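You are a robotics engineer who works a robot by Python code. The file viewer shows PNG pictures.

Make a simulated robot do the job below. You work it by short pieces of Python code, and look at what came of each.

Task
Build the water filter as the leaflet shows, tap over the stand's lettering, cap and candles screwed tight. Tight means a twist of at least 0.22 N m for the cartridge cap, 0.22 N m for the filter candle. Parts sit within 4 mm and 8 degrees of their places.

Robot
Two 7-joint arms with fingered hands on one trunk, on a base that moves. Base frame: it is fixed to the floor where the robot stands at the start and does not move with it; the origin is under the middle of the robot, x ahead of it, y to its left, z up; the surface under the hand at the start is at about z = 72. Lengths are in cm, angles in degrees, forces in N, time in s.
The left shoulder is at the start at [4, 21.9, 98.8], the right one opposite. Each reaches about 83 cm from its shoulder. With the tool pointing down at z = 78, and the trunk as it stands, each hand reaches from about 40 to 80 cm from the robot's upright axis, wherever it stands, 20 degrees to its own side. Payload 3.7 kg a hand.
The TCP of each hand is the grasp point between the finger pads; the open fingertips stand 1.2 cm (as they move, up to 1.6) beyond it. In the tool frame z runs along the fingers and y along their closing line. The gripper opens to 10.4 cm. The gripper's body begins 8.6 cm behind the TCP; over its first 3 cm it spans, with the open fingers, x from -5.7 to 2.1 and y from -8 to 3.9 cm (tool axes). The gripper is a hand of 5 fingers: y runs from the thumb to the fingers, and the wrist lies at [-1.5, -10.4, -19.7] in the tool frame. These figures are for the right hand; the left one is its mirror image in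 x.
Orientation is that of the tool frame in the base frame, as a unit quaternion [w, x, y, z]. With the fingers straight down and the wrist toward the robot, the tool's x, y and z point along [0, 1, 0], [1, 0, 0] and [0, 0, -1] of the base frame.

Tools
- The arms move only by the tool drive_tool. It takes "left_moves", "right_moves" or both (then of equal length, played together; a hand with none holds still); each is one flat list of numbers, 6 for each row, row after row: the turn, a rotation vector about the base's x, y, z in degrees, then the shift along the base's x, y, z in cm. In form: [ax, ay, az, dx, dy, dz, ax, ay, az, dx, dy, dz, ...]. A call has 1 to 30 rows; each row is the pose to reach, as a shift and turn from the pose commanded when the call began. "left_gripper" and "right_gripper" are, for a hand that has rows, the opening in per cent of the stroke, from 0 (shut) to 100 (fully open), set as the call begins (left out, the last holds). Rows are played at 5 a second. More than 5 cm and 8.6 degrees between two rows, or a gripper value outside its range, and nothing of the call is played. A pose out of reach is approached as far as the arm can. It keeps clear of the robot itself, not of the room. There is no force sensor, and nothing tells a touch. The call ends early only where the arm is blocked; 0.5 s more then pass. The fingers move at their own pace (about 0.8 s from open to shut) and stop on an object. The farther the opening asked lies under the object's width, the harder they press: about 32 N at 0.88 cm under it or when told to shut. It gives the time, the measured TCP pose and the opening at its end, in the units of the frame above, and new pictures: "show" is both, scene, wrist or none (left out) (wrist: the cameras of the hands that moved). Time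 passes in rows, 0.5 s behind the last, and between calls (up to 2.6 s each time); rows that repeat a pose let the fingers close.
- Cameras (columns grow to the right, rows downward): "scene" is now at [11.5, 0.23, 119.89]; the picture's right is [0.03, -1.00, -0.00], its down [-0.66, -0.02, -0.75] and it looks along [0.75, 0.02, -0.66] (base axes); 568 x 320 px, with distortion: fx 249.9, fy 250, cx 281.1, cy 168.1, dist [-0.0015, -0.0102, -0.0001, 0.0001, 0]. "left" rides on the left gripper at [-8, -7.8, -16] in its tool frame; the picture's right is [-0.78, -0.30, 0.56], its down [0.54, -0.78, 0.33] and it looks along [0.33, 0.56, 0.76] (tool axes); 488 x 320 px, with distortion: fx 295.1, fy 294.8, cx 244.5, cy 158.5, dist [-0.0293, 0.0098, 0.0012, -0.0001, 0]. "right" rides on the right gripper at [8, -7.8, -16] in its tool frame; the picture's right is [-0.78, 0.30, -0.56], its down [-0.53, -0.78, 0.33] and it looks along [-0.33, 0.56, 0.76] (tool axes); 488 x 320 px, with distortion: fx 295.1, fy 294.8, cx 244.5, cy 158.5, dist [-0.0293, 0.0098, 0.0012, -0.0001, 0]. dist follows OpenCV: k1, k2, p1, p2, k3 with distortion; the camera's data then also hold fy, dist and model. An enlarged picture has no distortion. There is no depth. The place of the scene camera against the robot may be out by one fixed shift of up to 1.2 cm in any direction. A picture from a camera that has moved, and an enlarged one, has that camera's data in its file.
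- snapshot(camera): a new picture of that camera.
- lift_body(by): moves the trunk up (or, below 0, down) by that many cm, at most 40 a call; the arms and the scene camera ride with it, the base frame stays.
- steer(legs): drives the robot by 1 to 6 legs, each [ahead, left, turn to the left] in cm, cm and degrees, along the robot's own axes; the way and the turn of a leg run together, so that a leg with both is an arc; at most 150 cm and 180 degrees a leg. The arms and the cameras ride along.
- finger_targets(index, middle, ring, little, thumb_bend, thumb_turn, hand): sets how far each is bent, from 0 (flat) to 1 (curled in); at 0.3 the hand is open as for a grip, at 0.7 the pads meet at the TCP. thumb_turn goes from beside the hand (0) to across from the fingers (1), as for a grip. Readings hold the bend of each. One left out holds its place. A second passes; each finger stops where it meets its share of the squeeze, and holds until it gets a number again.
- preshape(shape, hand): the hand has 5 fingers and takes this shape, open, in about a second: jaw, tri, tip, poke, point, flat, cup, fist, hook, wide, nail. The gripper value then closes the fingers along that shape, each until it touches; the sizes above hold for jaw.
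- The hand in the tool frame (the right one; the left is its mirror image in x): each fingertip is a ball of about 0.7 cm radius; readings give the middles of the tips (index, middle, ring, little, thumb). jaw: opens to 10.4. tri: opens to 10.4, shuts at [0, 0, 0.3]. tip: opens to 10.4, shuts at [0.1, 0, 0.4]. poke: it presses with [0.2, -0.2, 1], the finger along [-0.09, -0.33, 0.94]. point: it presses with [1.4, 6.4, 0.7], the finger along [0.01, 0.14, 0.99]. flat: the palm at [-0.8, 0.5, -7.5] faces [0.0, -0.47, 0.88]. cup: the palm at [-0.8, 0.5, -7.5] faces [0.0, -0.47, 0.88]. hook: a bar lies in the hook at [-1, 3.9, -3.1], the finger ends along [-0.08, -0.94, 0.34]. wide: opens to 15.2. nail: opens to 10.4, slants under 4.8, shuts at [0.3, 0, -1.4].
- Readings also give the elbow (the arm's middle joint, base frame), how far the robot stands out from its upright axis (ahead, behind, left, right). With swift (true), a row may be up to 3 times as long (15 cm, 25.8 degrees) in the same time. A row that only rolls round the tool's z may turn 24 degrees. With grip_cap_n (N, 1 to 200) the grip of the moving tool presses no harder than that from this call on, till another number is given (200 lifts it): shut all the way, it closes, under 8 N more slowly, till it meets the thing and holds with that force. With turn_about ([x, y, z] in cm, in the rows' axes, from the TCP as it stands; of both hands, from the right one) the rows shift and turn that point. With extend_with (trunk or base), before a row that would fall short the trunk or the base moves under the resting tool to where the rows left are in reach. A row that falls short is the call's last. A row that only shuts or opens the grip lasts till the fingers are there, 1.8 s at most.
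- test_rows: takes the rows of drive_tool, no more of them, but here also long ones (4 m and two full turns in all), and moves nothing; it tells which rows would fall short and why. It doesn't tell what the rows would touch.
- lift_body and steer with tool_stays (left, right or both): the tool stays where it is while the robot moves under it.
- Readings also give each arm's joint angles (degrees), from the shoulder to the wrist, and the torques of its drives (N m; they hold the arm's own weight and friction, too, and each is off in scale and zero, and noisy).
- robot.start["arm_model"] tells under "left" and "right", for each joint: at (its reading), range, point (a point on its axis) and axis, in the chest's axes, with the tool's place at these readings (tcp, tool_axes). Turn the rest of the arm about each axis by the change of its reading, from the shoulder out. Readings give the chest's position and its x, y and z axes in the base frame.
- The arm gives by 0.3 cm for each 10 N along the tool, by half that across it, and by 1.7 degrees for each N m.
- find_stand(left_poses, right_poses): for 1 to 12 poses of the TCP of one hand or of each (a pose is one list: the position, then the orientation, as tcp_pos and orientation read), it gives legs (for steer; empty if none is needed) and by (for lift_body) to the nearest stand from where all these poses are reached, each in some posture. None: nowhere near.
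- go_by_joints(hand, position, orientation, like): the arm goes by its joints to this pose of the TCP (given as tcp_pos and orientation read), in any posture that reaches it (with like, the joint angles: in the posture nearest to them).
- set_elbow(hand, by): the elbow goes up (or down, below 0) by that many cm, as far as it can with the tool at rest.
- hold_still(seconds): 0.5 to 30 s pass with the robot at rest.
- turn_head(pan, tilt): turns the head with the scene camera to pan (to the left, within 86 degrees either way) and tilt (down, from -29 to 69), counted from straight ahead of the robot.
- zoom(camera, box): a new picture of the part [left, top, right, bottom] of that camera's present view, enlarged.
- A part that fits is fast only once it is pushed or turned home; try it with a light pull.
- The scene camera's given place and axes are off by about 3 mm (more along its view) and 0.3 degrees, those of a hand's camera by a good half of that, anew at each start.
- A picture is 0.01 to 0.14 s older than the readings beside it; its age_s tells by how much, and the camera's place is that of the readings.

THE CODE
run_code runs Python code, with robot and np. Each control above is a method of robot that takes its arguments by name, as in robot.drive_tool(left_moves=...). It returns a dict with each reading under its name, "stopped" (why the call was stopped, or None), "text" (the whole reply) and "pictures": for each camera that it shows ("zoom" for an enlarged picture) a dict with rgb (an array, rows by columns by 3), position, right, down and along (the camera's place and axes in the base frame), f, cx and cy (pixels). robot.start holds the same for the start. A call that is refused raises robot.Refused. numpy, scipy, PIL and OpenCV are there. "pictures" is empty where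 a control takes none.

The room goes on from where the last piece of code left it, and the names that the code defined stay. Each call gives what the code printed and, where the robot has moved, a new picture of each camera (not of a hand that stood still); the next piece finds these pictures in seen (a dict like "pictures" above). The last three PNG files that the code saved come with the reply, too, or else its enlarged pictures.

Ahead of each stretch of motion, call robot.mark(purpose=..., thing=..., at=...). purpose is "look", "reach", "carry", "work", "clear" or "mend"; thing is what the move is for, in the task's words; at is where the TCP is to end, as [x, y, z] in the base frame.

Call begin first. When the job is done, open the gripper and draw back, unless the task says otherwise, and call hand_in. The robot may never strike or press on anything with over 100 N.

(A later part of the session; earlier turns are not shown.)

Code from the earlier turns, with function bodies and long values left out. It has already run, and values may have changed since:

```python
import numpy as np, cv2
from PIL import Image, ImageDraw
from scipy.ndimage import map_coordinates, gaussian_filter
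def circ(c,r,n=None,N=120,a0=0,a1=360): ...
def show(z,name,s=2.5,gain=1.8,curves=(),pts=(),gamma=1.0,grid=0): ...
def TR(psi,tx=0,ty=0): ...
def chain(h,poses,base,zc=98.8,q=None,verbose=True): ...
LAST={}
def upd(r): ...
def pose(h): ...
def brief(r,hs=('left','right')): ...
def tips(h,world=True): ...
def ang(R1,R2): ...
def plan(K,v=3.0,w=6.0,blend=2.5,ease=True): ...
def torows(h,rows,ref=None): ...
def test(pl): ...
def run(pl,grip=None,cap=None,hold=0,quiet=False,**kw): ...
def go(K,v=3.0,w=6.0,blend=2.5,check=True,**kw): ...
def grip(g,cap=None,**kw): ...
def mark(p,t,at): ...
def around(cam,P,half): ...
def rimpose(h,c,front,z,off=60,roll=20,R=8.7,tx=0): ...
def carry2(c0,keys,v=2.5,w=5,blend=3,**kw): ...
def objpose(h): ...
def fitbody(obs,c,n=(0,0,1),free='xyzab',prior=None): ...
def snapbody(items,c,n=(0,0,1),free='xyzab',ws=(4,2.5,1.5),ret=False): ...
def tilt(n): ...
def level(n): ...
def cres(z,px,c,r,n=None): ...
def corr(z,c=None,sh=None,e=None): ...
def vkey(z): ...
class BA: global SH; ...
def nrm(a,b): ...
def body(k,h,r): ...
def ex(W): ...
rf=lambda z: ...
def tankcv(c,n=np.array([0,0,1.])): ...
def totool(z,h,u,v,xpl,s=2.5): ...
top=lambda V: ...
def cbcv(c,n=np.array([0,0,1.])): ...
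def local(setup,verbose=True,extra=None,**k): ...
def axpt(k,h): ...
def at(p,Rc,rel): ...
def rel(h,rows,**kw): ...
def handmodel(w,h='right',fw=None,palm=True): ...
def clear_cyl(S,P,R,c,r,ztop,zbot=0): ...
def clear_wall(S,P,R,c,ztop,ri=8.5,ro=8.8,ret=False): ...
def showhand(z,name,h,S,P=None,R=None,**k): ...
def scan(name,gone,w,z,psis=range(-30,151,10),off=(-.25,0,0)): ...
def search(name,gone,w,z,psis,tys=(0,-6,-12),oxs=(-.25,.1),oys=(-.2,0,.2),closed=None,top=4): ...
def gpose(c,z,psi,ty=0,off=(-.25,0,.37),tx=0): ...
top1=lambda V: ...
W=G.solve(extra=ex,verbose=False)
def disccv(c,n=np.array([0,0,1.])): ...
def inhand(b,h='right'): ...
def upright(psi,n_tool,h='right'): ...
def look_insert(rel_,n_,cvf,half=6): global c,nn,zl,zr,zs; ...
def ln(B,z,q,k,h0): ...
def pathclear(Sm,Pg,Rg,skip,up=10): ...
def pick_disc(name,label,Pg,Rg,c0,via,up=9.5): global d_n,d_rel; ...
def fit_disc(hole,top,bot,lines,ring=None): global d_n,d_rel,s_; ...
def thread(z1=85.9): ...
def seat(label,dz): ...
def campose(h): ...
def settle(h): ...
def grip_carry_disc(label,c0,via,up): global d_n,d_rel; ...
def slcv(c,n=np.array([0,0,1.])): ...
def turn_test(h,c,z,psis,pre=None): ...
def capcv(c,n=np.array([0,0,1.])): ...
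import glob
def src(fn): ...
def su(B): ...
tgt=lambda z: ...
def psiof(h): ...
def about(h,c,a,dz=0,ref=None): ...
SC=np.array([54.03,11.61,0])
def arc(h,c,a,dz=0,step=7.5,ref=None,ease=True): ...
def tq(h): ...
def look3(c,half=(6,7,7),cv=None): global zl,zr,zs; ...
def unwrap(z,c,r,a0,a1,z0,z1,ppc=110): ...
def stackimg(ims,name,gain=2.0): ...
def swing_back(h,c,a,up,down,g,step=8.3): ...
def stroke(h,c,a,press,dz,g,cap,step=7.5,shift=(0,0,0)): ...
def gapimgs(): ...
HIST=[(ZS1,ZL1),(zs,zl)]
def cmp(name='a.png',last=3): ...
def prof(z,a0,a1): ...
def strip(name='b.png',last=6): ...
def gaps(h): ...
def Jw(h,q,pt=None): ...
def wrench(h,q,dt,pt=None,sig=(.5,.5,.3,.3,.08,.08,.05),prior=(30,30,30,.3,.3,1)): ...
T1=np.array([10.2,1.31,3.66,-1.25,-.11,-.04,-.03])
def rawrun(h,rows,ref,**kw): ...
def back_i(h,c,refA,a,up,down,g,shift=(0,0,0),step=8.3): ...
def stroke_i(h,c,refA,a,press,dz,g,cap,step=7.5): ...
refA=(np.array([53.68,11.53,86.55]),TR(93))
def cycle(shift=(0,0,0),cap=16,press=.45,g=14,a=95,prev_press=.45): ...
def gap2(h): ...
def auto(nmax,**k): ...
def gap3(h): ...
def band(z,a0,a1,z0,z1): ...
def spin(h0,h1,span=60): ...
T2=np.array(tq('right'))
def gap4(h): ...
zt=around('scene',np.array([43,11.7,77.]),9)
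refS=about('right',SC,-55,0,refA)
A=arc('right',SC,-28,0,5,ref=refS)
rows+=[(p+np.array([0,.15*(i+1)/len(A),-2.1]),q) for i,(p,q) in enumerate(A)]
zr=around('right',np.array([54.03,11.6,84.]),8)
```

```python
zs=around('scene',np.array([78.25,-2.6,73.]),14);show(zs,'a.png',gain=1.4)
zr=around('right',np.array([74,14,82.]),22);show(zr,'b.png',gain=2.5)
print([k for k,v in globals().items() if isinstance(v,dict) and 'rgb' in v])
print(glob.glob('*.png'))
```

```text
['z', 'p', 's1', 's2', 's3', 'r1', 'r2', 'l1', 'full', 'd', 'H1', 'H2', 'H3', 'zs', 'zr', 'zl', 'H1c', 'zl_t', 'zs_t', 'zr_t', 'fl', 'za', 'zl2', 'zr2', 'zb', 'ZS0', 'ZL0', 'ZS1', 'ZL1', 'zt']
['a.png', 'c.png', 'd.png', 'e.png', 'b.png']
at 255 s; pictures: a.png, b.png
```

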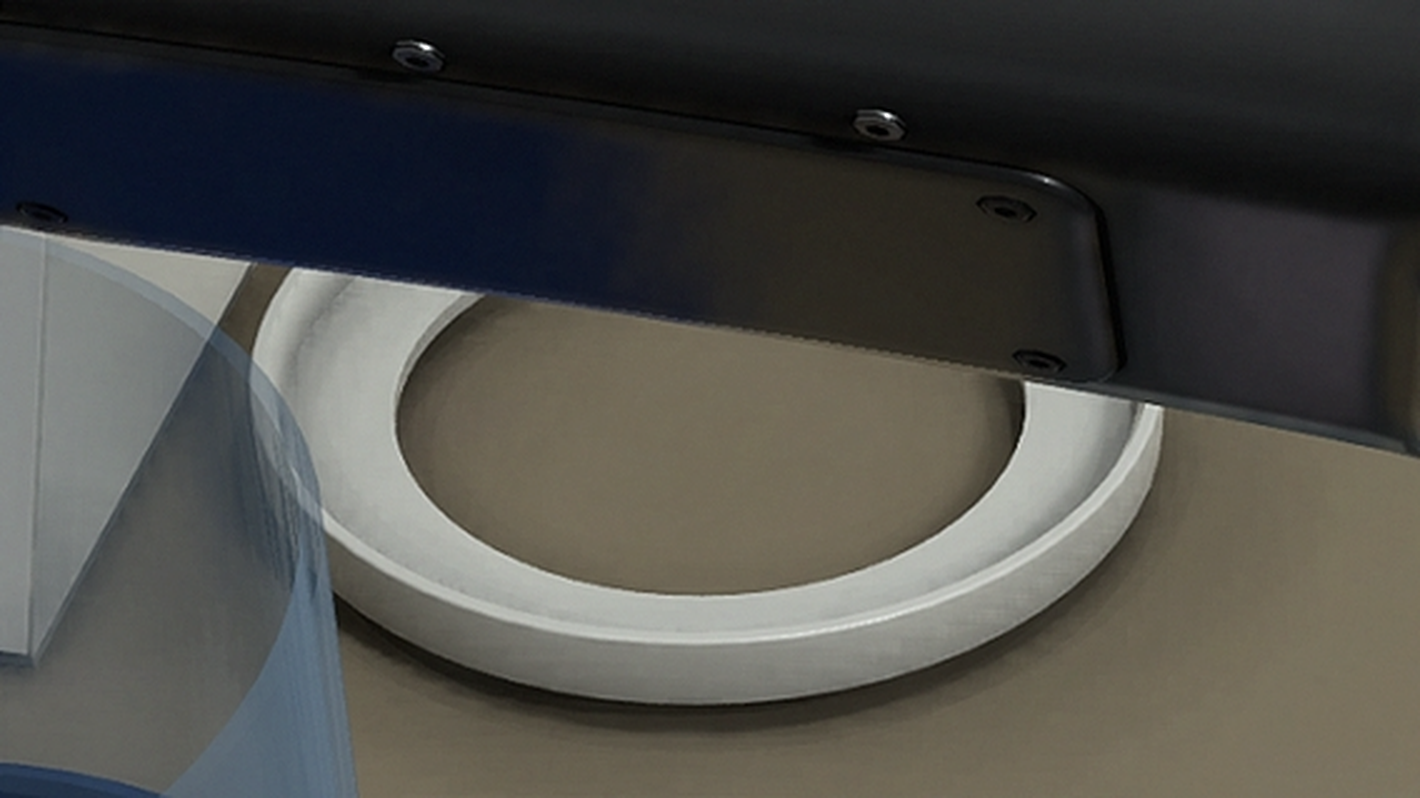

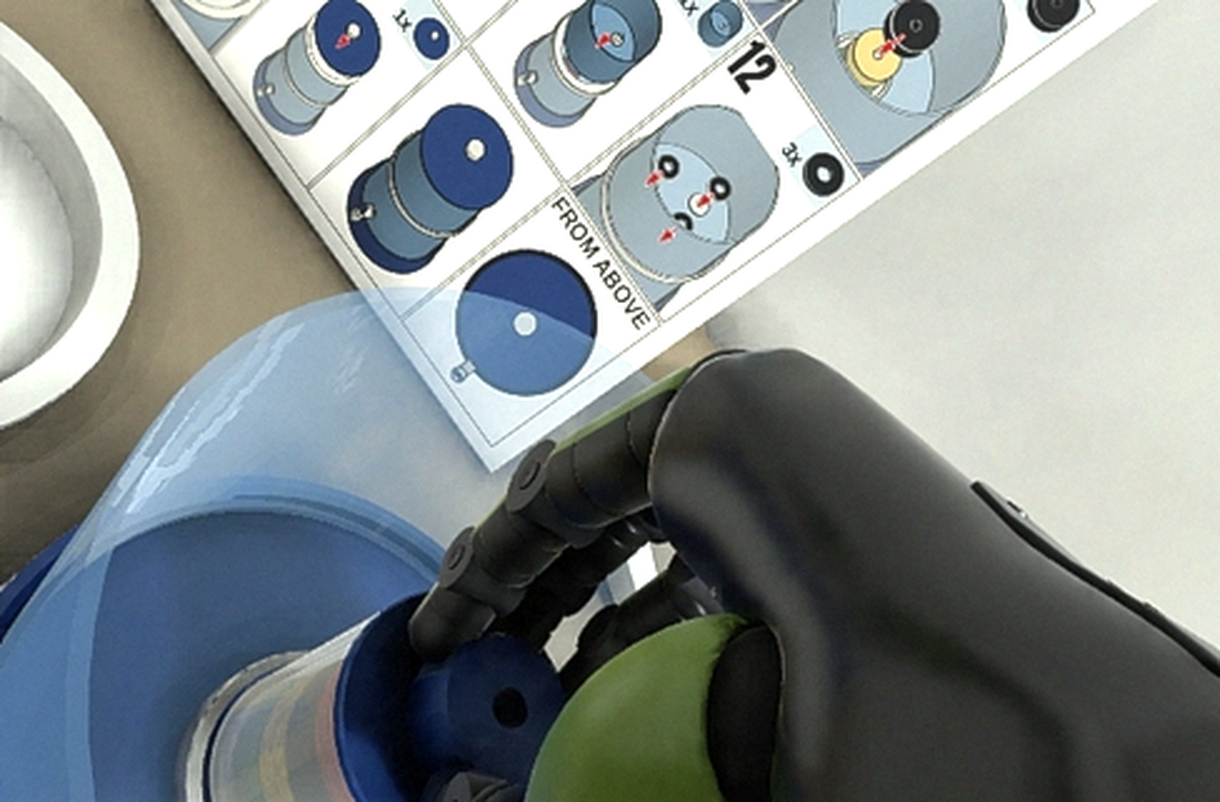

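```python
RC=np.array([78.25,-2.6,0])
def ringpose(c,psi,z,rad=8.0,xo=-.5,tx=0):
    R=TR(psi,tx);return np.array([c[0],c[1],z])-R@np.array([xo,rad,0]),R
Ph,Rh=ringpose(RC,25,78.5);print(Ph)
mark('clear','cartridge cap',pose('right')[0]+[0,0,6])
r=rel('right',[(0,0,3,0,-.07,1.0),(0,0,5,0,-.15,2.0)])
P,R=pose('right')
K=[(P+[0,0,1.0],R),(P+[.5,-.5,6],TR(18)),(np.array([63.5,0.5,92.5]),TR(22)),(Ph+[-1.5,.8,6],Rh),(Ph,Rh)]
pl=plan({'right':K},v=[.5,2,3.5,3.5,2.5],w=6,blend=2.5);print(test(pl)[:200])
S=handmodel(5.5)
print([round(min(clear_wall(S,p,q,np.array([53.94,11.65]),88.63),9),1) for p,q in pl['right']])
```

```text
[70.79 -5.53 78.5 ]
t 255.3 stopped None base [3.87, -0.94, -13.9] chest [4.06, -0.64, 98.91]
  right [53.85 12.02 86.34] z [ 0.01  0.01 -1.  ] psi 15.3 w 1.96 bend [0.65, 0.59, 0.68, 0.66, 0.62, 1.0] q [100.9, -15.9, -88.5, 71.2, 67.4, -72.5, 63.0]
  tq [13.11, 3.17, 4.9, -1.93, -0.87, 0.09, 0.01] tips [[0.72, 1.47, 0.28], [-1.22, 2.05, 0.32], [-2.75, 1.08, -0.11], [-4.23, 1.49, -1.22], [-0.4, -1.83, 0.11]]
every row is in reach
right fingertips at the last pose, as now bent (base frame): [[71.9, -4.3, 78.1], [73.3, -5.8, 78.0], [73.0, -7.6, 78.5], [74.0, -8.8, 79.6], [69.4, -6.7, 78.2]]
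[1.7, 1.8, 2.0, 2.6, 3.4, 3.3, 2.8, 2.6, 3.0, 4.7, 6.7, 8.8, 9, 9, 7.9, 6.9, 6.6]
at 255 s; pictures: scene, right, left
```

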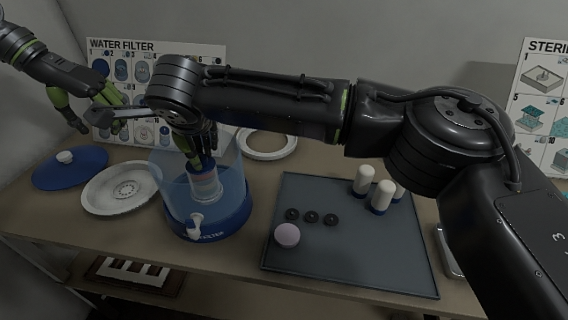

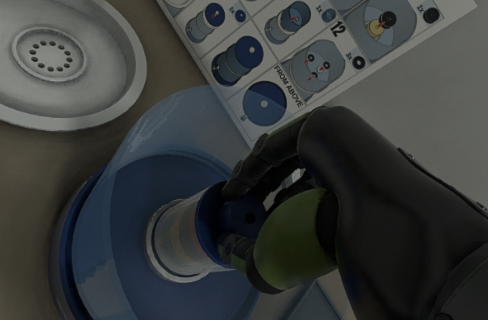

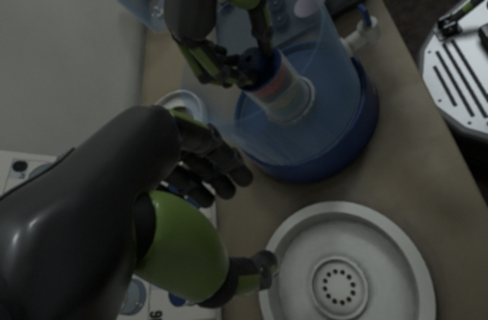

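```python
mark('reach','white ring',Ph)
r=run(pl,grip={'right':50})
zr=around('right',np.array([73,-4,73.]),11);show(zr,'a.png',gain=1.5)
zs=around('scene',np.array([78.25,-2.6,73.]),14);show(zs,'b.png',gain=1.4)
zl=around('left',np.array([54,11.6,83.]),12);show(zl,'c.png',curves=capcv(np.array([54.0,11.62,86.62])))
```

```text
t 259.6 stopped None base [3.87, -0.94, -13.9] chest [4.14, -0.83, 98.84]
  right [70.88 -5.6  78.21] z [ 0.  0. -1.] psi 24.3 w 5.22 bend [0.5, 0.5, 0.5, 0.5, 0.5, 1.0] q [87.3, -13.3, -81.1, 25.1, 80.6, -54.5, -0.4]
at 260 s; pictures: scene, right, a.png, b.png, c.png
```

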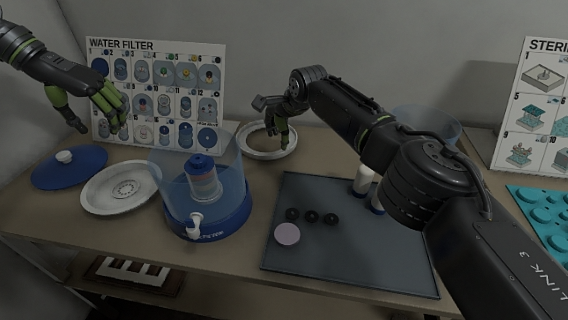

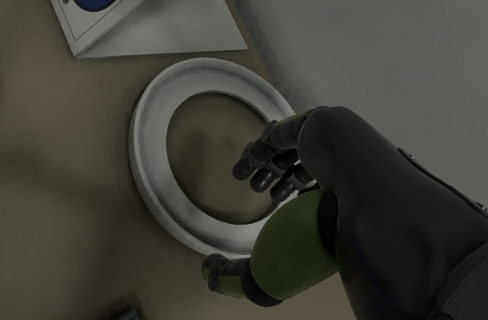

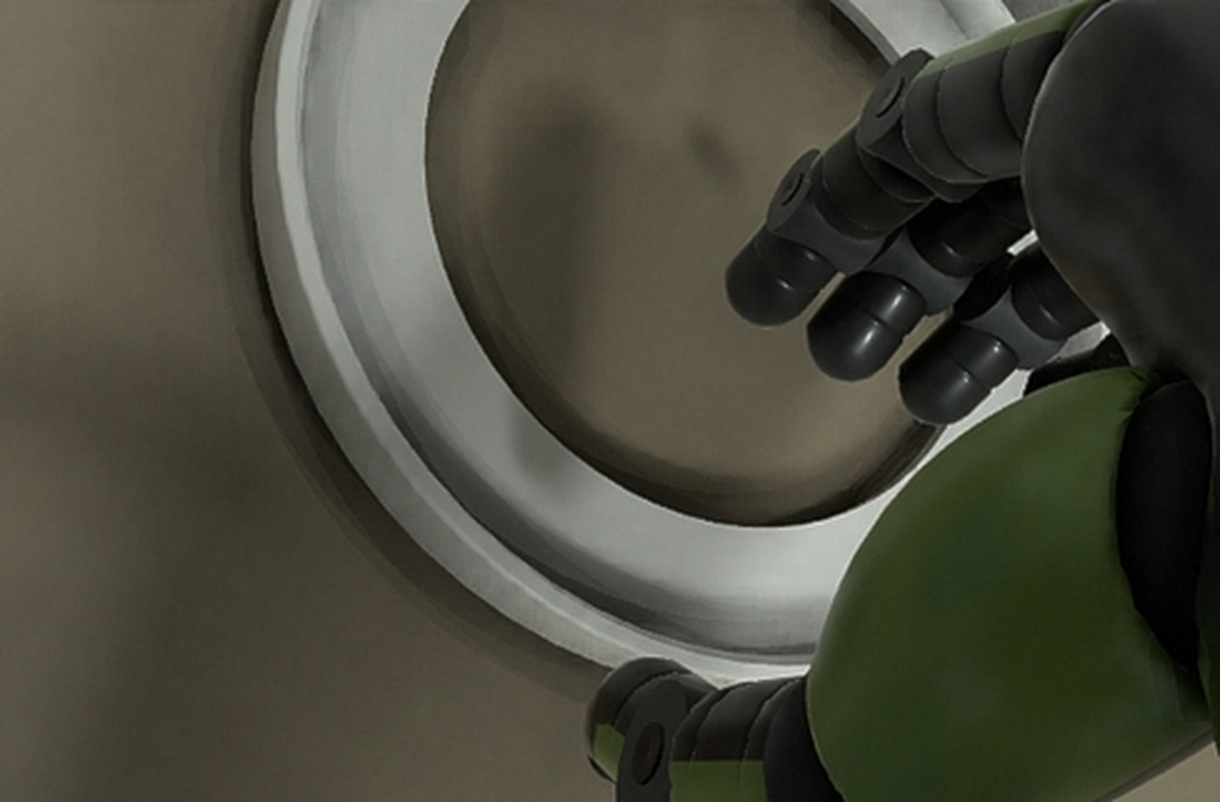

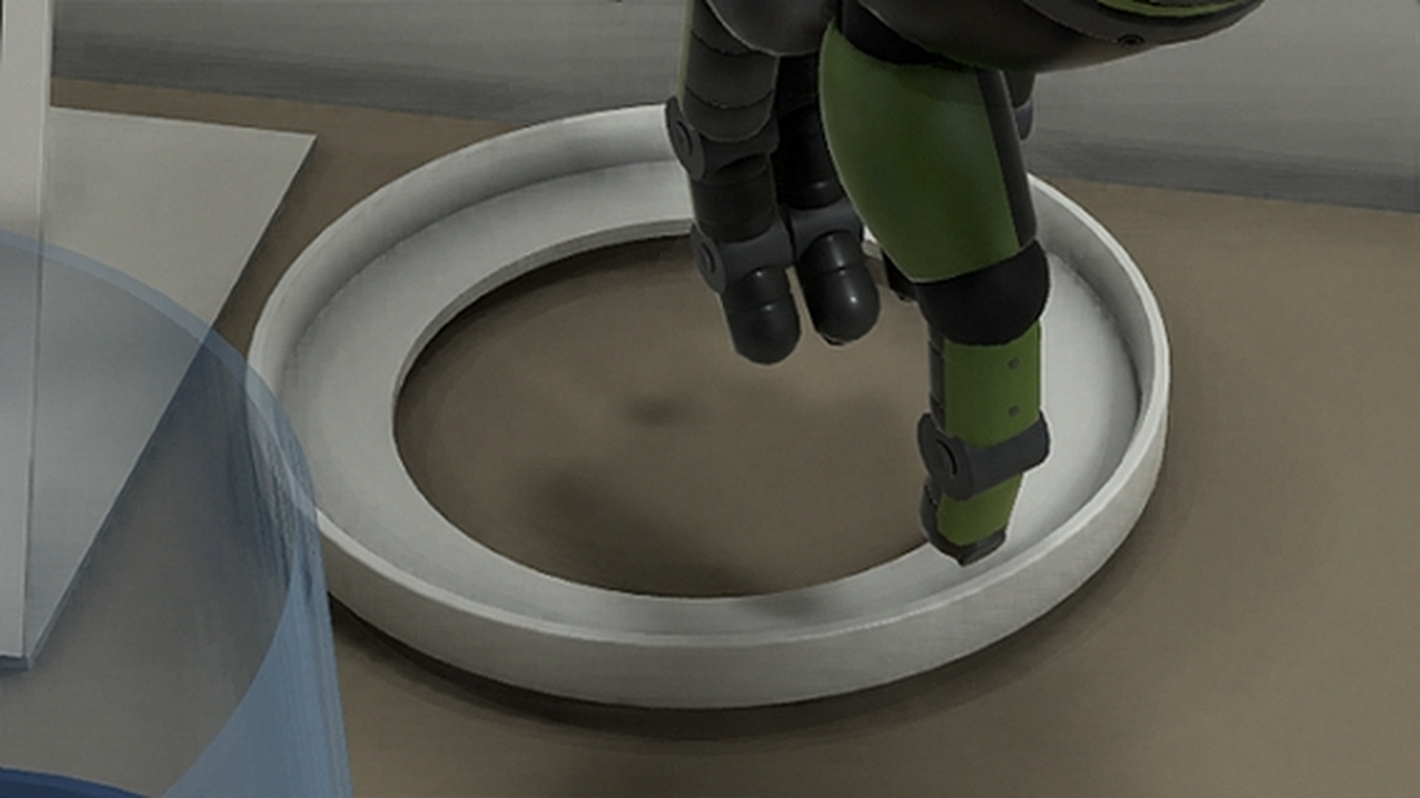

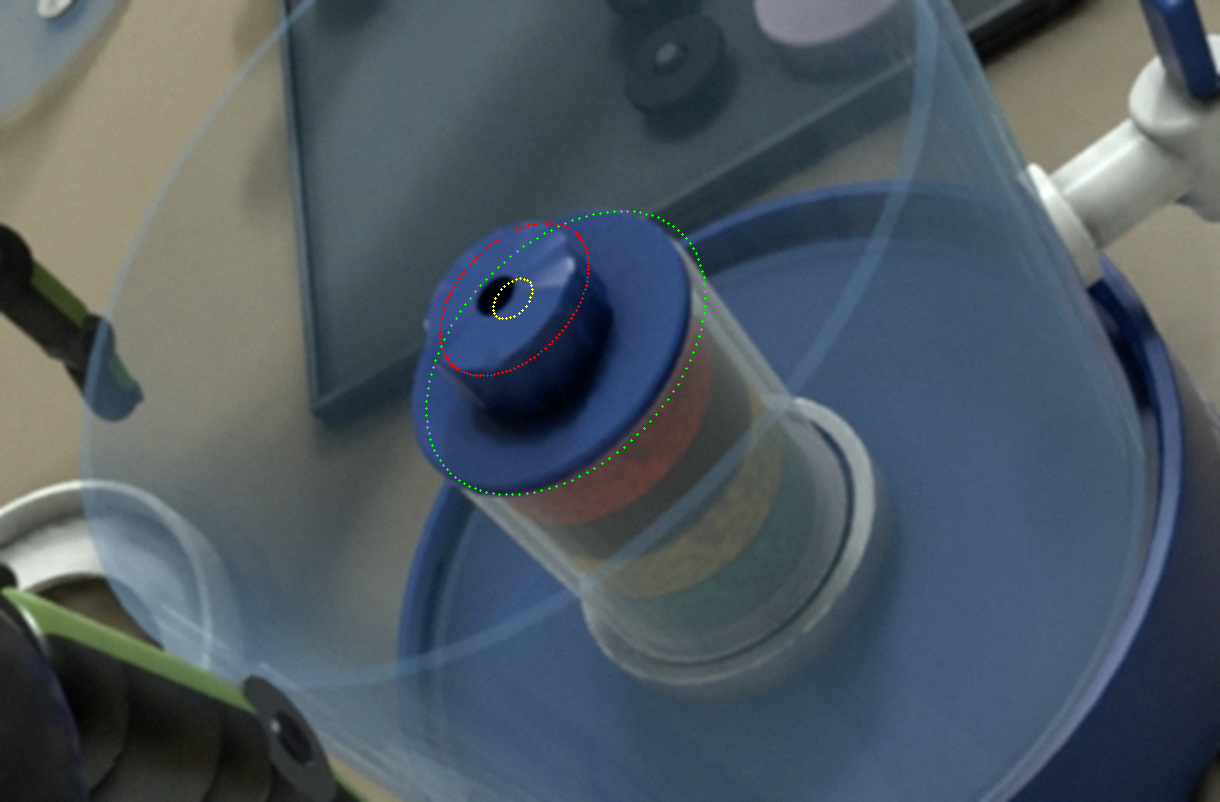

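```python
zs_r,zr_r=zs,around('right',np.array([78,-2,73.]),15)
zs=around('scene',np.array([54,11.6,81.]),17);zl=around('left',np.array([54,11.6,80.]),16)
cv=[circ([53.94,11.65,88.63],8.8),circ([53.94,11.65,77.55],3.66),circ([53.82,11.55,76.9],9.5),circ([53.82,11.55,76.9],9.1),circ([54.0,11.62,84.95],3.03)]
show(zs,'a.png',curves=cv);show(zl,'b.png',curves=cv)
zs2=around('scene',np.array([54,11.6,81.]),9);show(zs2,'c.png')
print({k:np.round(v,2) for k,v in W.items() if isinstance(k,str)})
```

```text
{'cap': array([ 57.29, -14.67,  74.51]), 'yel': array([ 49.17, -21.55,  74.09]), 'blk': array([ 43.43, -20.88,  74.08]), 'red': array([ 37.03, -20.92,  74.08]), 'grn': array([ 35.23, -28.42,  74.06]), 'w1': array([49.07, -7.57, 74.01]), 'w2': array([ 48.03, -11.85,  74.01]), 'w3': array([ 46.98, -16.12,  74.01]), 'ds': array([60.08, 33.5 , 72.43]), 'lf1': array([89.71,  6.19, 72.49]), 'st1': array([ 67.44, -39.97,  74.93]), 'st2': array([ 65.58, -47.08,  75.01]), 'c1': array([64.  , -6.64, 72.99]), 'rgin': array([78.2 , -2.62, 73.12,  6.58]), 'stand': array([53.82, 11.57, 76.89]), 'st_r': array([9.52]), 'st_rb': array([10.04]), 'st_hb': array([-4.81]), 'c2': array([ 56.08, -38.58,  73.03]), 'lt0': array([ 73.88, -24.45,  72.09]), 'tR': array([8.77]), 'tH': array([12.32]), 'tr': array([3.6]), 'th': array([1.29]), 'lt1': array([53.49, 11.69, 78.94, -0.41,  0.74]), 'lt2': array([53.94, 11.66, 76.32, -0.26,  0.12]), 'st_hf': array([-0.84]), 'st_rf': array([8.86]), 'cb0': array([ 40.67, -12.4 ,  74.11]), 'cb_r': array([2.7]), 'cb_R': array([3.12]), 'cb_hf': array([-0.33]), 'cb_hb': array([-1.4]), 'cb_hs': array([7.83]), 'cb1': array([54.07, 11.66, 78.06]), 'd_r': array([2.56]), 'd_h': array([-1.41]), 'mscene': array([ 0.22,  0.22, -0.07,  0.2 ,  0.15, -0.15]), 'mleft': array([ 0.15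, -0.12,  0.22,  0.06,  0.18,  0.  ]), 'mright': array([ 0.19, -0.07,  0.12,  0.  , -0.12,  0.07]), 'sh': array([-0.13, -0.34, -0.07])}
at 260 s; pictures: a.png, b.png, c.png
```

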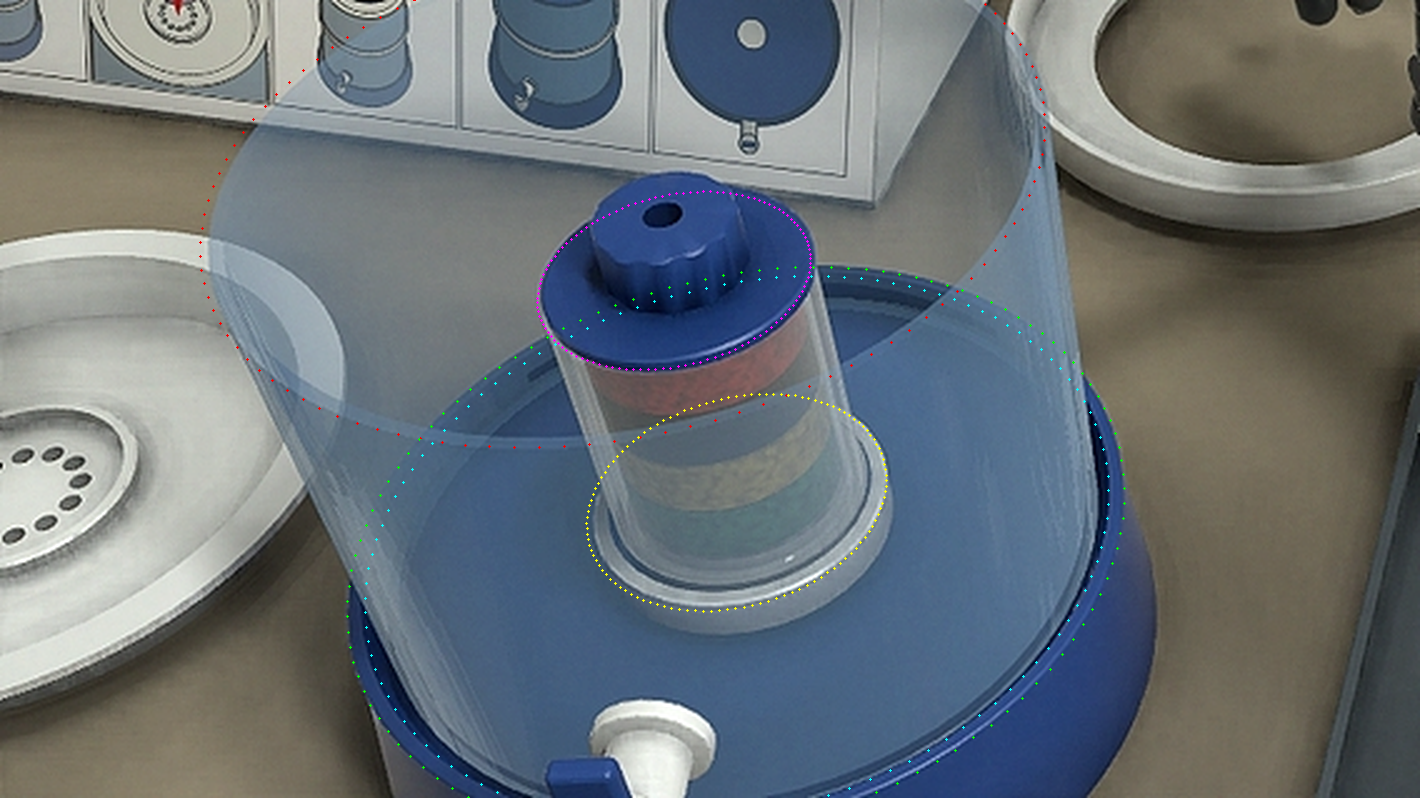

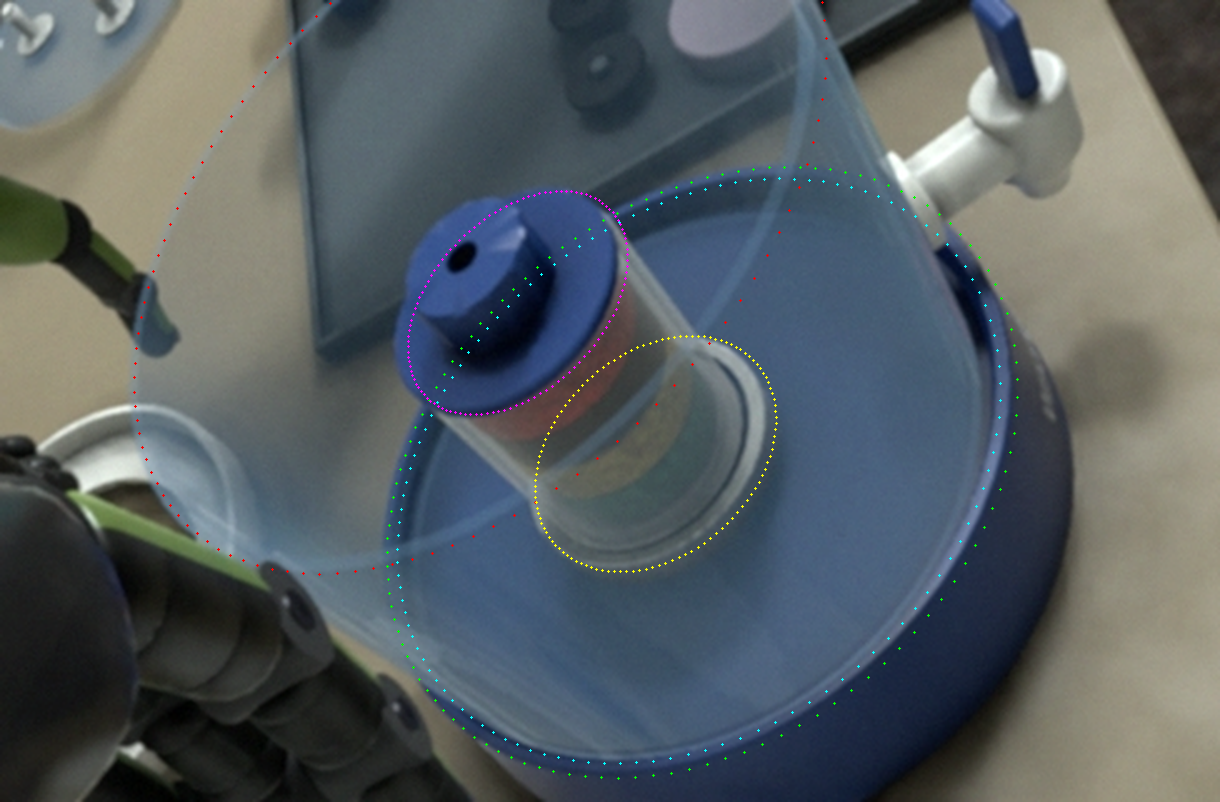

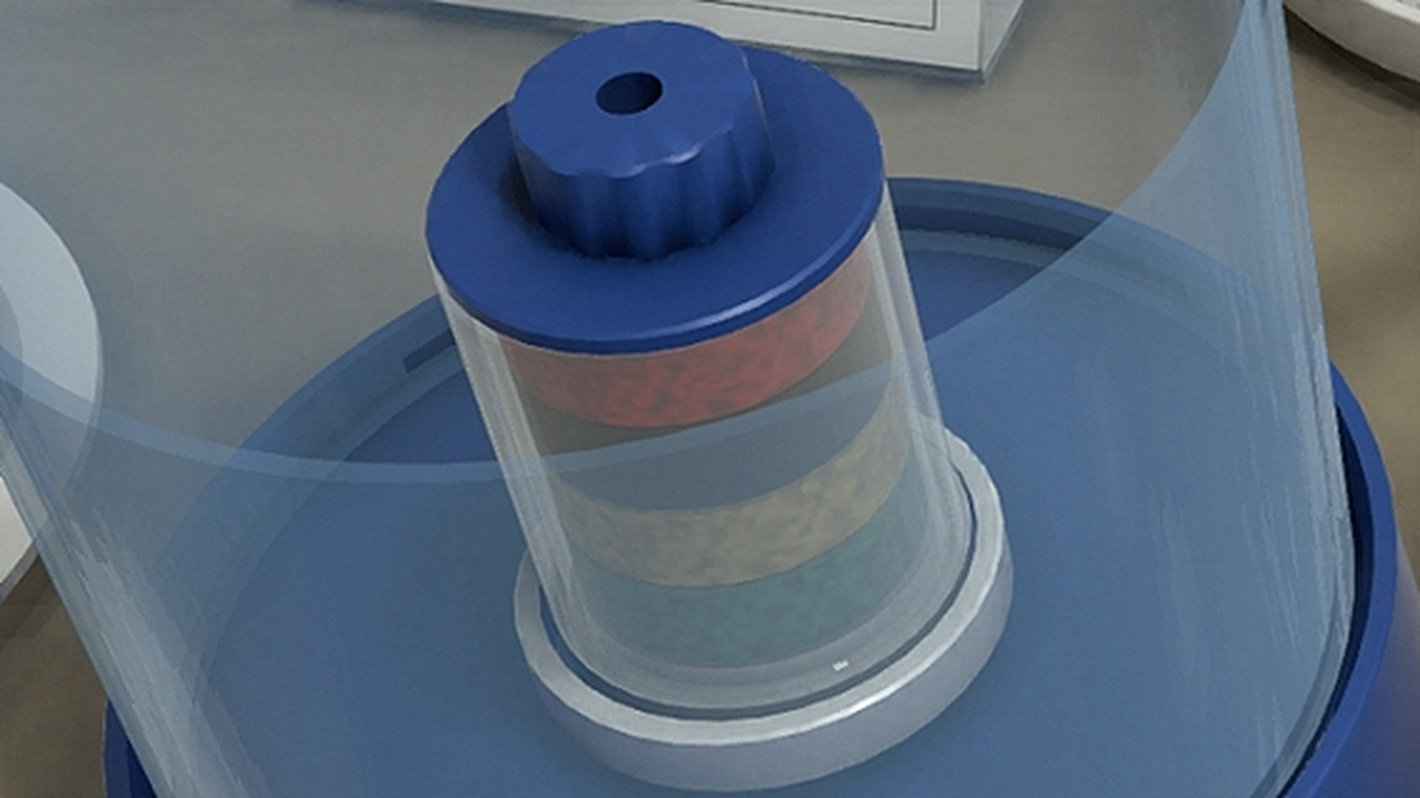

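```python
zs_k,zl_k=zs,zl
zra=around('right',np.array([73,-4,73.]),11)
def su(B):
    B.var('rg',[78.2,-2.62,73.12]);B.var('ri',6.58);B.var('ro',9.4);B.var('rw',9.1);B.var('ht',1.2);B.var('hb',-.3);B.var('hi',-.3)
    B.ci(zs_r,[(395,430),(408,475),(450,527),(520,567),(600,590),(700,598),(800,588),(880,566),(700,218),(620,225),(540,250),(460,295),(415,345)],body('rg',0,'ri'),name='s in')
    B.ci(zs_r,[(680,236),(600,247),(520,277),(450,320)],body('rg','hi','ri'),name='s in low')
    B.ci(zs_r,[(340,602),(420,652),(520,688),(620,705),(720,707),(820,697),(920,668),(1020,620),(1100,558),(1150,495)],body('rg','hb','ro'),name='s out low')
    B.ci(zs_r,[(250,350),(275,285),(340,215),(420,167),(520,128),(640,105),(1060,192),(1120,245),(1160,315),(1169,370)],body('rg','ht','ro'),name='s top far')
    B.ci(zs_r,[(340,545),(420,595),(520,630),(620,645),(720,646),(820,637),(920,610),(1020,562),(1100,502)],body('rg','ht','ro'),name='s top near')
    B.ci(zs_r,[(310,325),(370,260),(450,214),(540,180),(640,161)],body('rg',0,'rw'),name='s corner')
    B.ci(zra,[(468,0),(440,55),(425,140),(433,230),(460,315),(505,385),(570,452),(660,505),(760,526),(850,510),(910,472)],body('rg',0,'ri'),name='r in')
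    B.ci(zra,[(277,0),(255,90),(252,180),(266,280),(305,385),(370,490),(450,570),(530,627),(600,662)],body('rg','hb','ro'),name='r out low')
    B.ci(zra,[(293,10),(277,100),(280,180),(300,280),(345,385),(410,480),(490,560),(580,625)],body('rg','ht','ro'),name='r top')
    B.ci(zra,[(312,30),(298,120),(303,200),(330,300),(380,400),(450,490),(530,565),(620,622),(700,652)],body('rg','ht','rw'),name='r top in')
B,Wl=local(su)
def ringcv(c,n=np.array([0,0,1.]),W_=None):
    W_=W_ or RW;return [circ(c,W_['ri'][0],n),circ(c+n*W_['ht'][0],W_['ro'][0],n),circ(c+n*W_['hb'][0],W_['ro'][0],n),circ(c+n*W_['ht'][0],W_['rw'][0],n)]
RW=dict(Wl)
show(B.view(zs_r),'a.png',gain=1.4,curves=ringcv(Wl['rg']));show(B.view(zra),'b.png',gain=1.5,curves=ringcv(Wl['rg']))
```

```text
cost 37.7 n 100
  rg [78.   -2.51 73.1 ] +- [0.09 0.06 0.1 ]
  ri [6.59] +- [0.02]
  ro [9.43] +- [0.02]
  rw [9.08] +- [0.02]
  ht [1.2] +- [0.02]
  hb [-0.31] +- [0.03]
  hi [-0.4] +- [0.03]
  worst [('scene', 's out low', 1.0), ('scene', 's top near', 1.0), ('right', 'r top in', 0.9), ('scene', 's corner', 0.9), ('right', 'r top', 0.8)]
at 260 s; pictures: a.png, b.png
```

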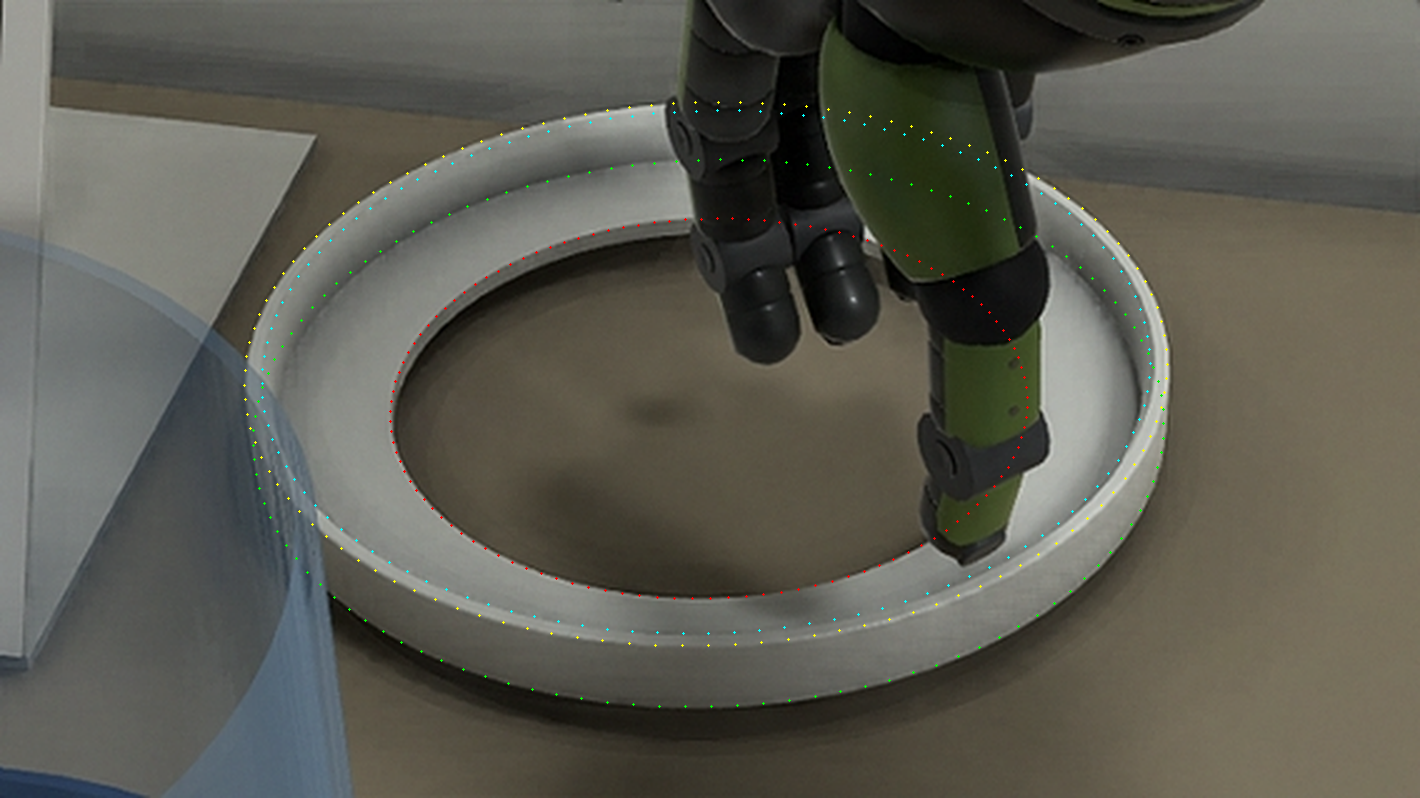

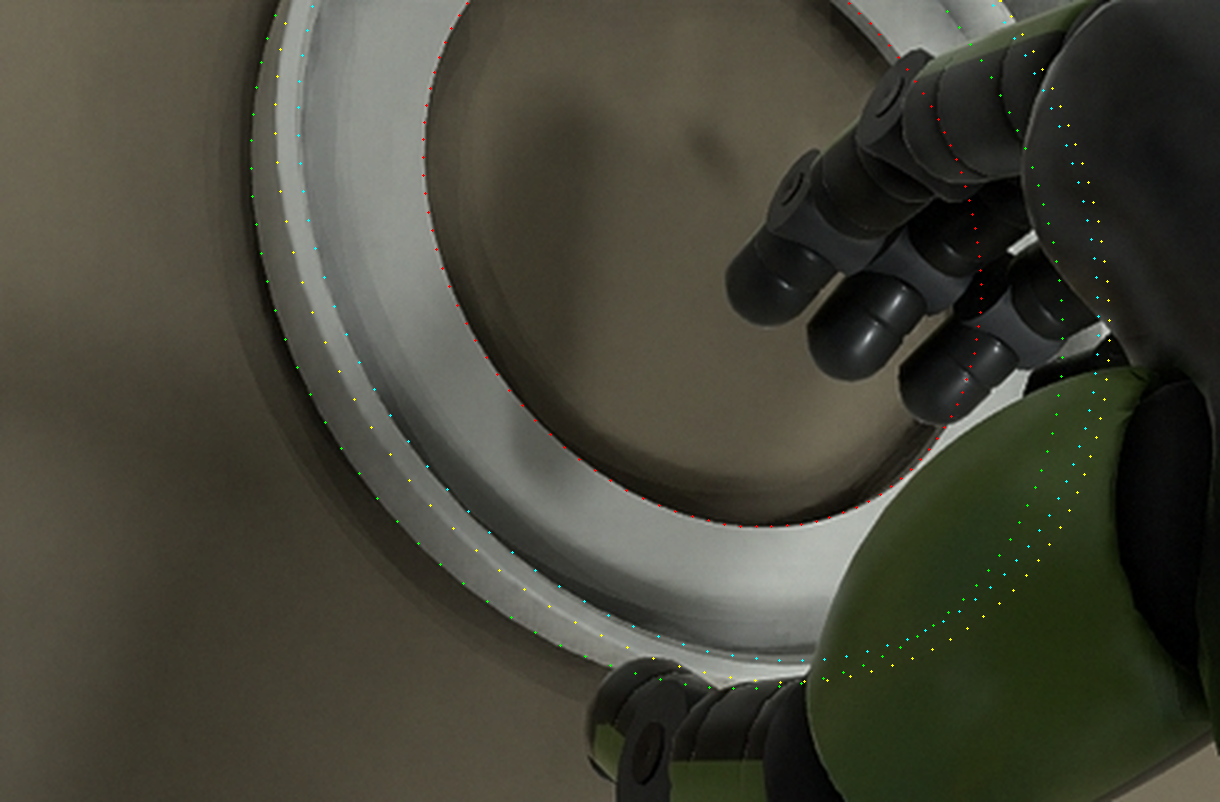

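```python
RC=np.array([78.05,-2.54,73.1])
Pg,Rg=ringpose(RC,24.5,73.42)
print(pose('right')[0],campose('right')[0],Pg)
mark('reach','white ring',Pg)
r=go({'right':[(Pg+[0,0,1.5],Rg),(Pg,Rg)]},v=[1.5,.6],blend=2)
print(tq('right'),campose('right')[0])
zr=around('right',np.array([71.5,-5,73.]),7);show(zr,'a.png',gain=1.5,curves=ringcv(RC))
zs=around('scene',np.array([72,-5,73.]),8);show(zs,'b.png',gain=1.4,curves=ringcv(RC))
```

```text
[70.88 -5.6  78.21] [70.79 -5.47 78.33] [70.56 -5.4  73.42]
t 261.4 stopped None base [3.87, -0.94, -13.9] chest [4.09, -0.85, 98.64]
  right [70.59 -5.35 73.51] z [-0. -0. -1.] psi 24.8 w 5.22 bend [0.5, 0.5, 0.5, 0.5, 0.5, 1.0] q [83.6, -12.9, -86.4, 25.8, 82.9, -49.5, -0.1]
[18.43, -1.46, 3.57, 0.72, 0.16, 0.84, -0.08] [70.37 -5.31 73.74]
at 261 s; pictures: scene, right, a.png, b.png
```

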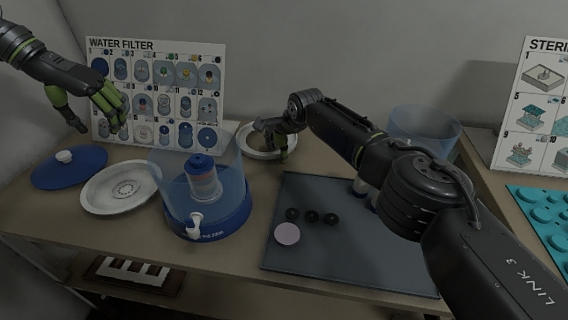

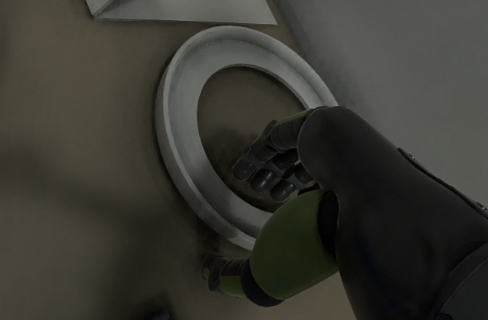

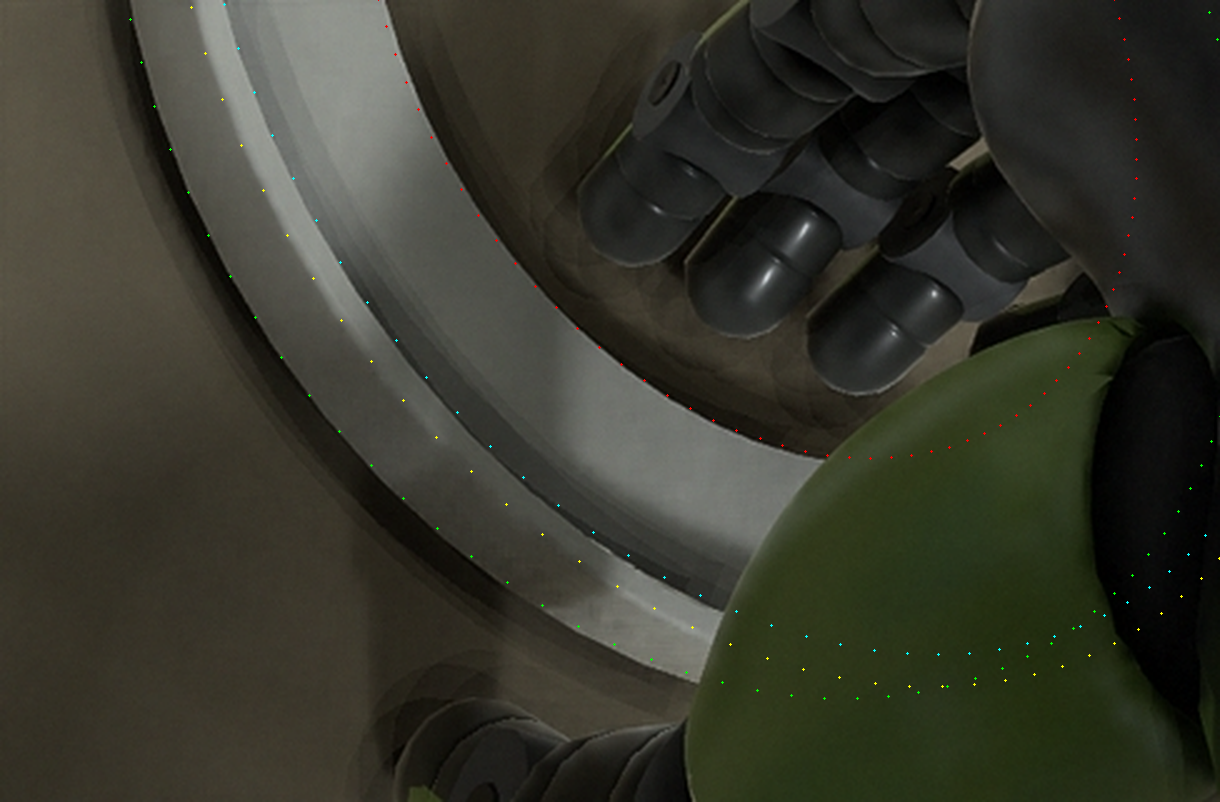

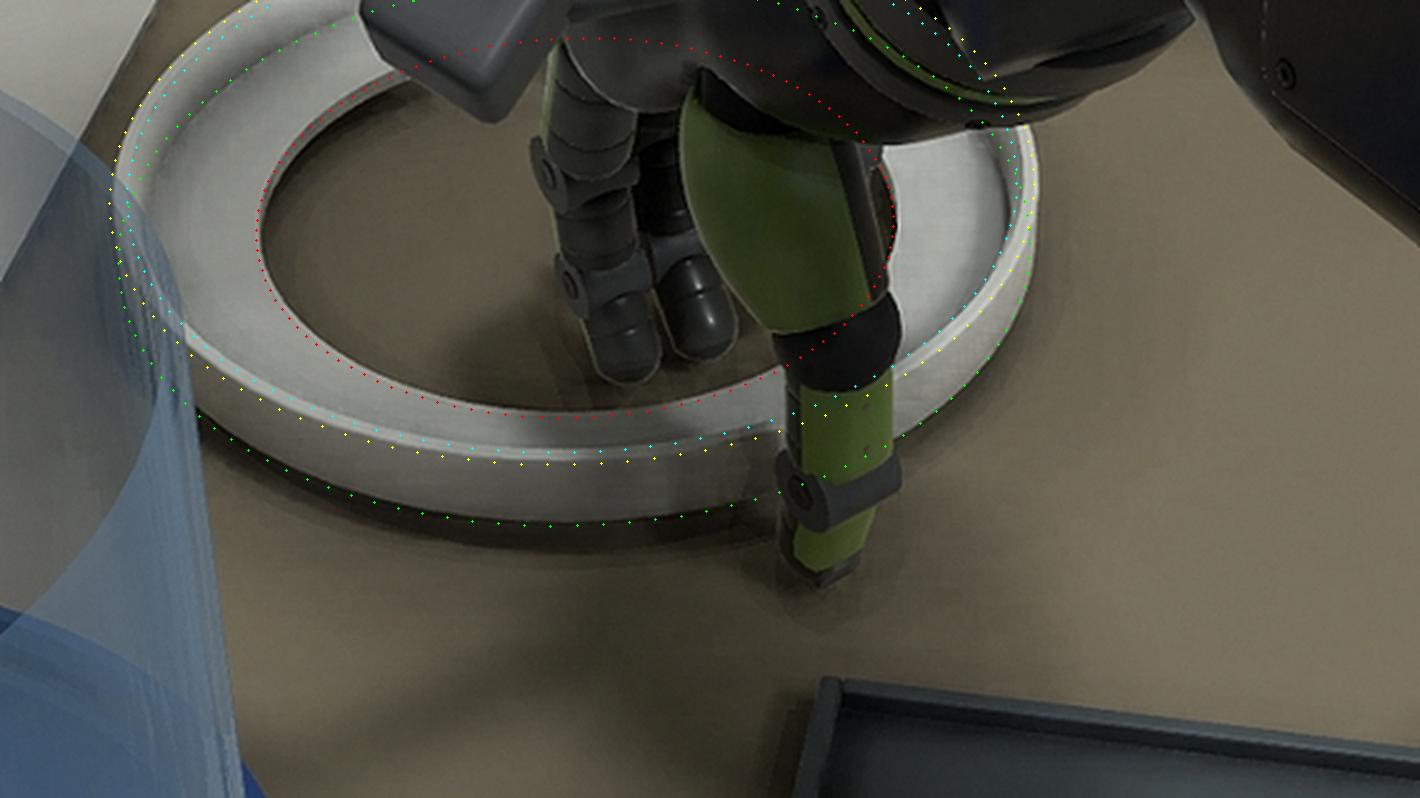

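```python
r=rel('right',[(.1,.04,-.27)])
r=grip({'right':14},cap=14);print(LAST['right_fingertips'],tq('right'))
zr=around('right',np.array([71.5,-5,73.]),7);show(zr,'a.png',gain=1.5,curves=ringcv(RC))
zs=around('scene',np.array([72,-5,73.]),8);show(zs,'b.png',gain=1.4,curves=ringcv(RC))
```

```text
t 261.9 stopped None base [3.87, -0.94, -13.9] chest [4.09, -0.83, 98.63]
  right [70.57 -5.21 73.49] z [-0.  0. -1.] psi 24.8 w 5.22 bend [0.5, 0.5, 0.5, 0.5, 0.5, 1.0] q [83.4, -13.8, -86.0, 24.1, 83.1, -49.3, -1.2]
  tq [18.46, -0.77, 3.15, 1.12, 0.03, 0.89, -0.01] tips [[0.61, 3.28, 0.39], [-1.1, 3.38, 0.38], [-2.79, 3.23, -0.02], [-4.12, 3.51, -1.2], [-0.01, -3.35, 0.35]]
t 263.0 stopped None base [3.87, -0.94, -13.9] chest [4.09, -0.85, 98.63]
  right [70.49 -5.28 73.36] z [-0. -0. -1.] psi 24.8 w 2.57 bend [0.61, 0.62, 0.6, 0.65, 0.6, 1.0] q [83.3, -13.6, -86.1, 24.4, 83.0, -49.2, -1.0]
[[0.63, 1.93, 0.45], [-1.11, 1.84, 0.43], [-2.76, 2.05, -0.08], [-4.21, 1.65, -1.22], [0.07, -2.02, 0.26]] [18.48, -0.67, 3.06, 1.11, 0.05, 0.91, 0.04]
at 263 s; pictures: scene, right, a.png, b.png
```

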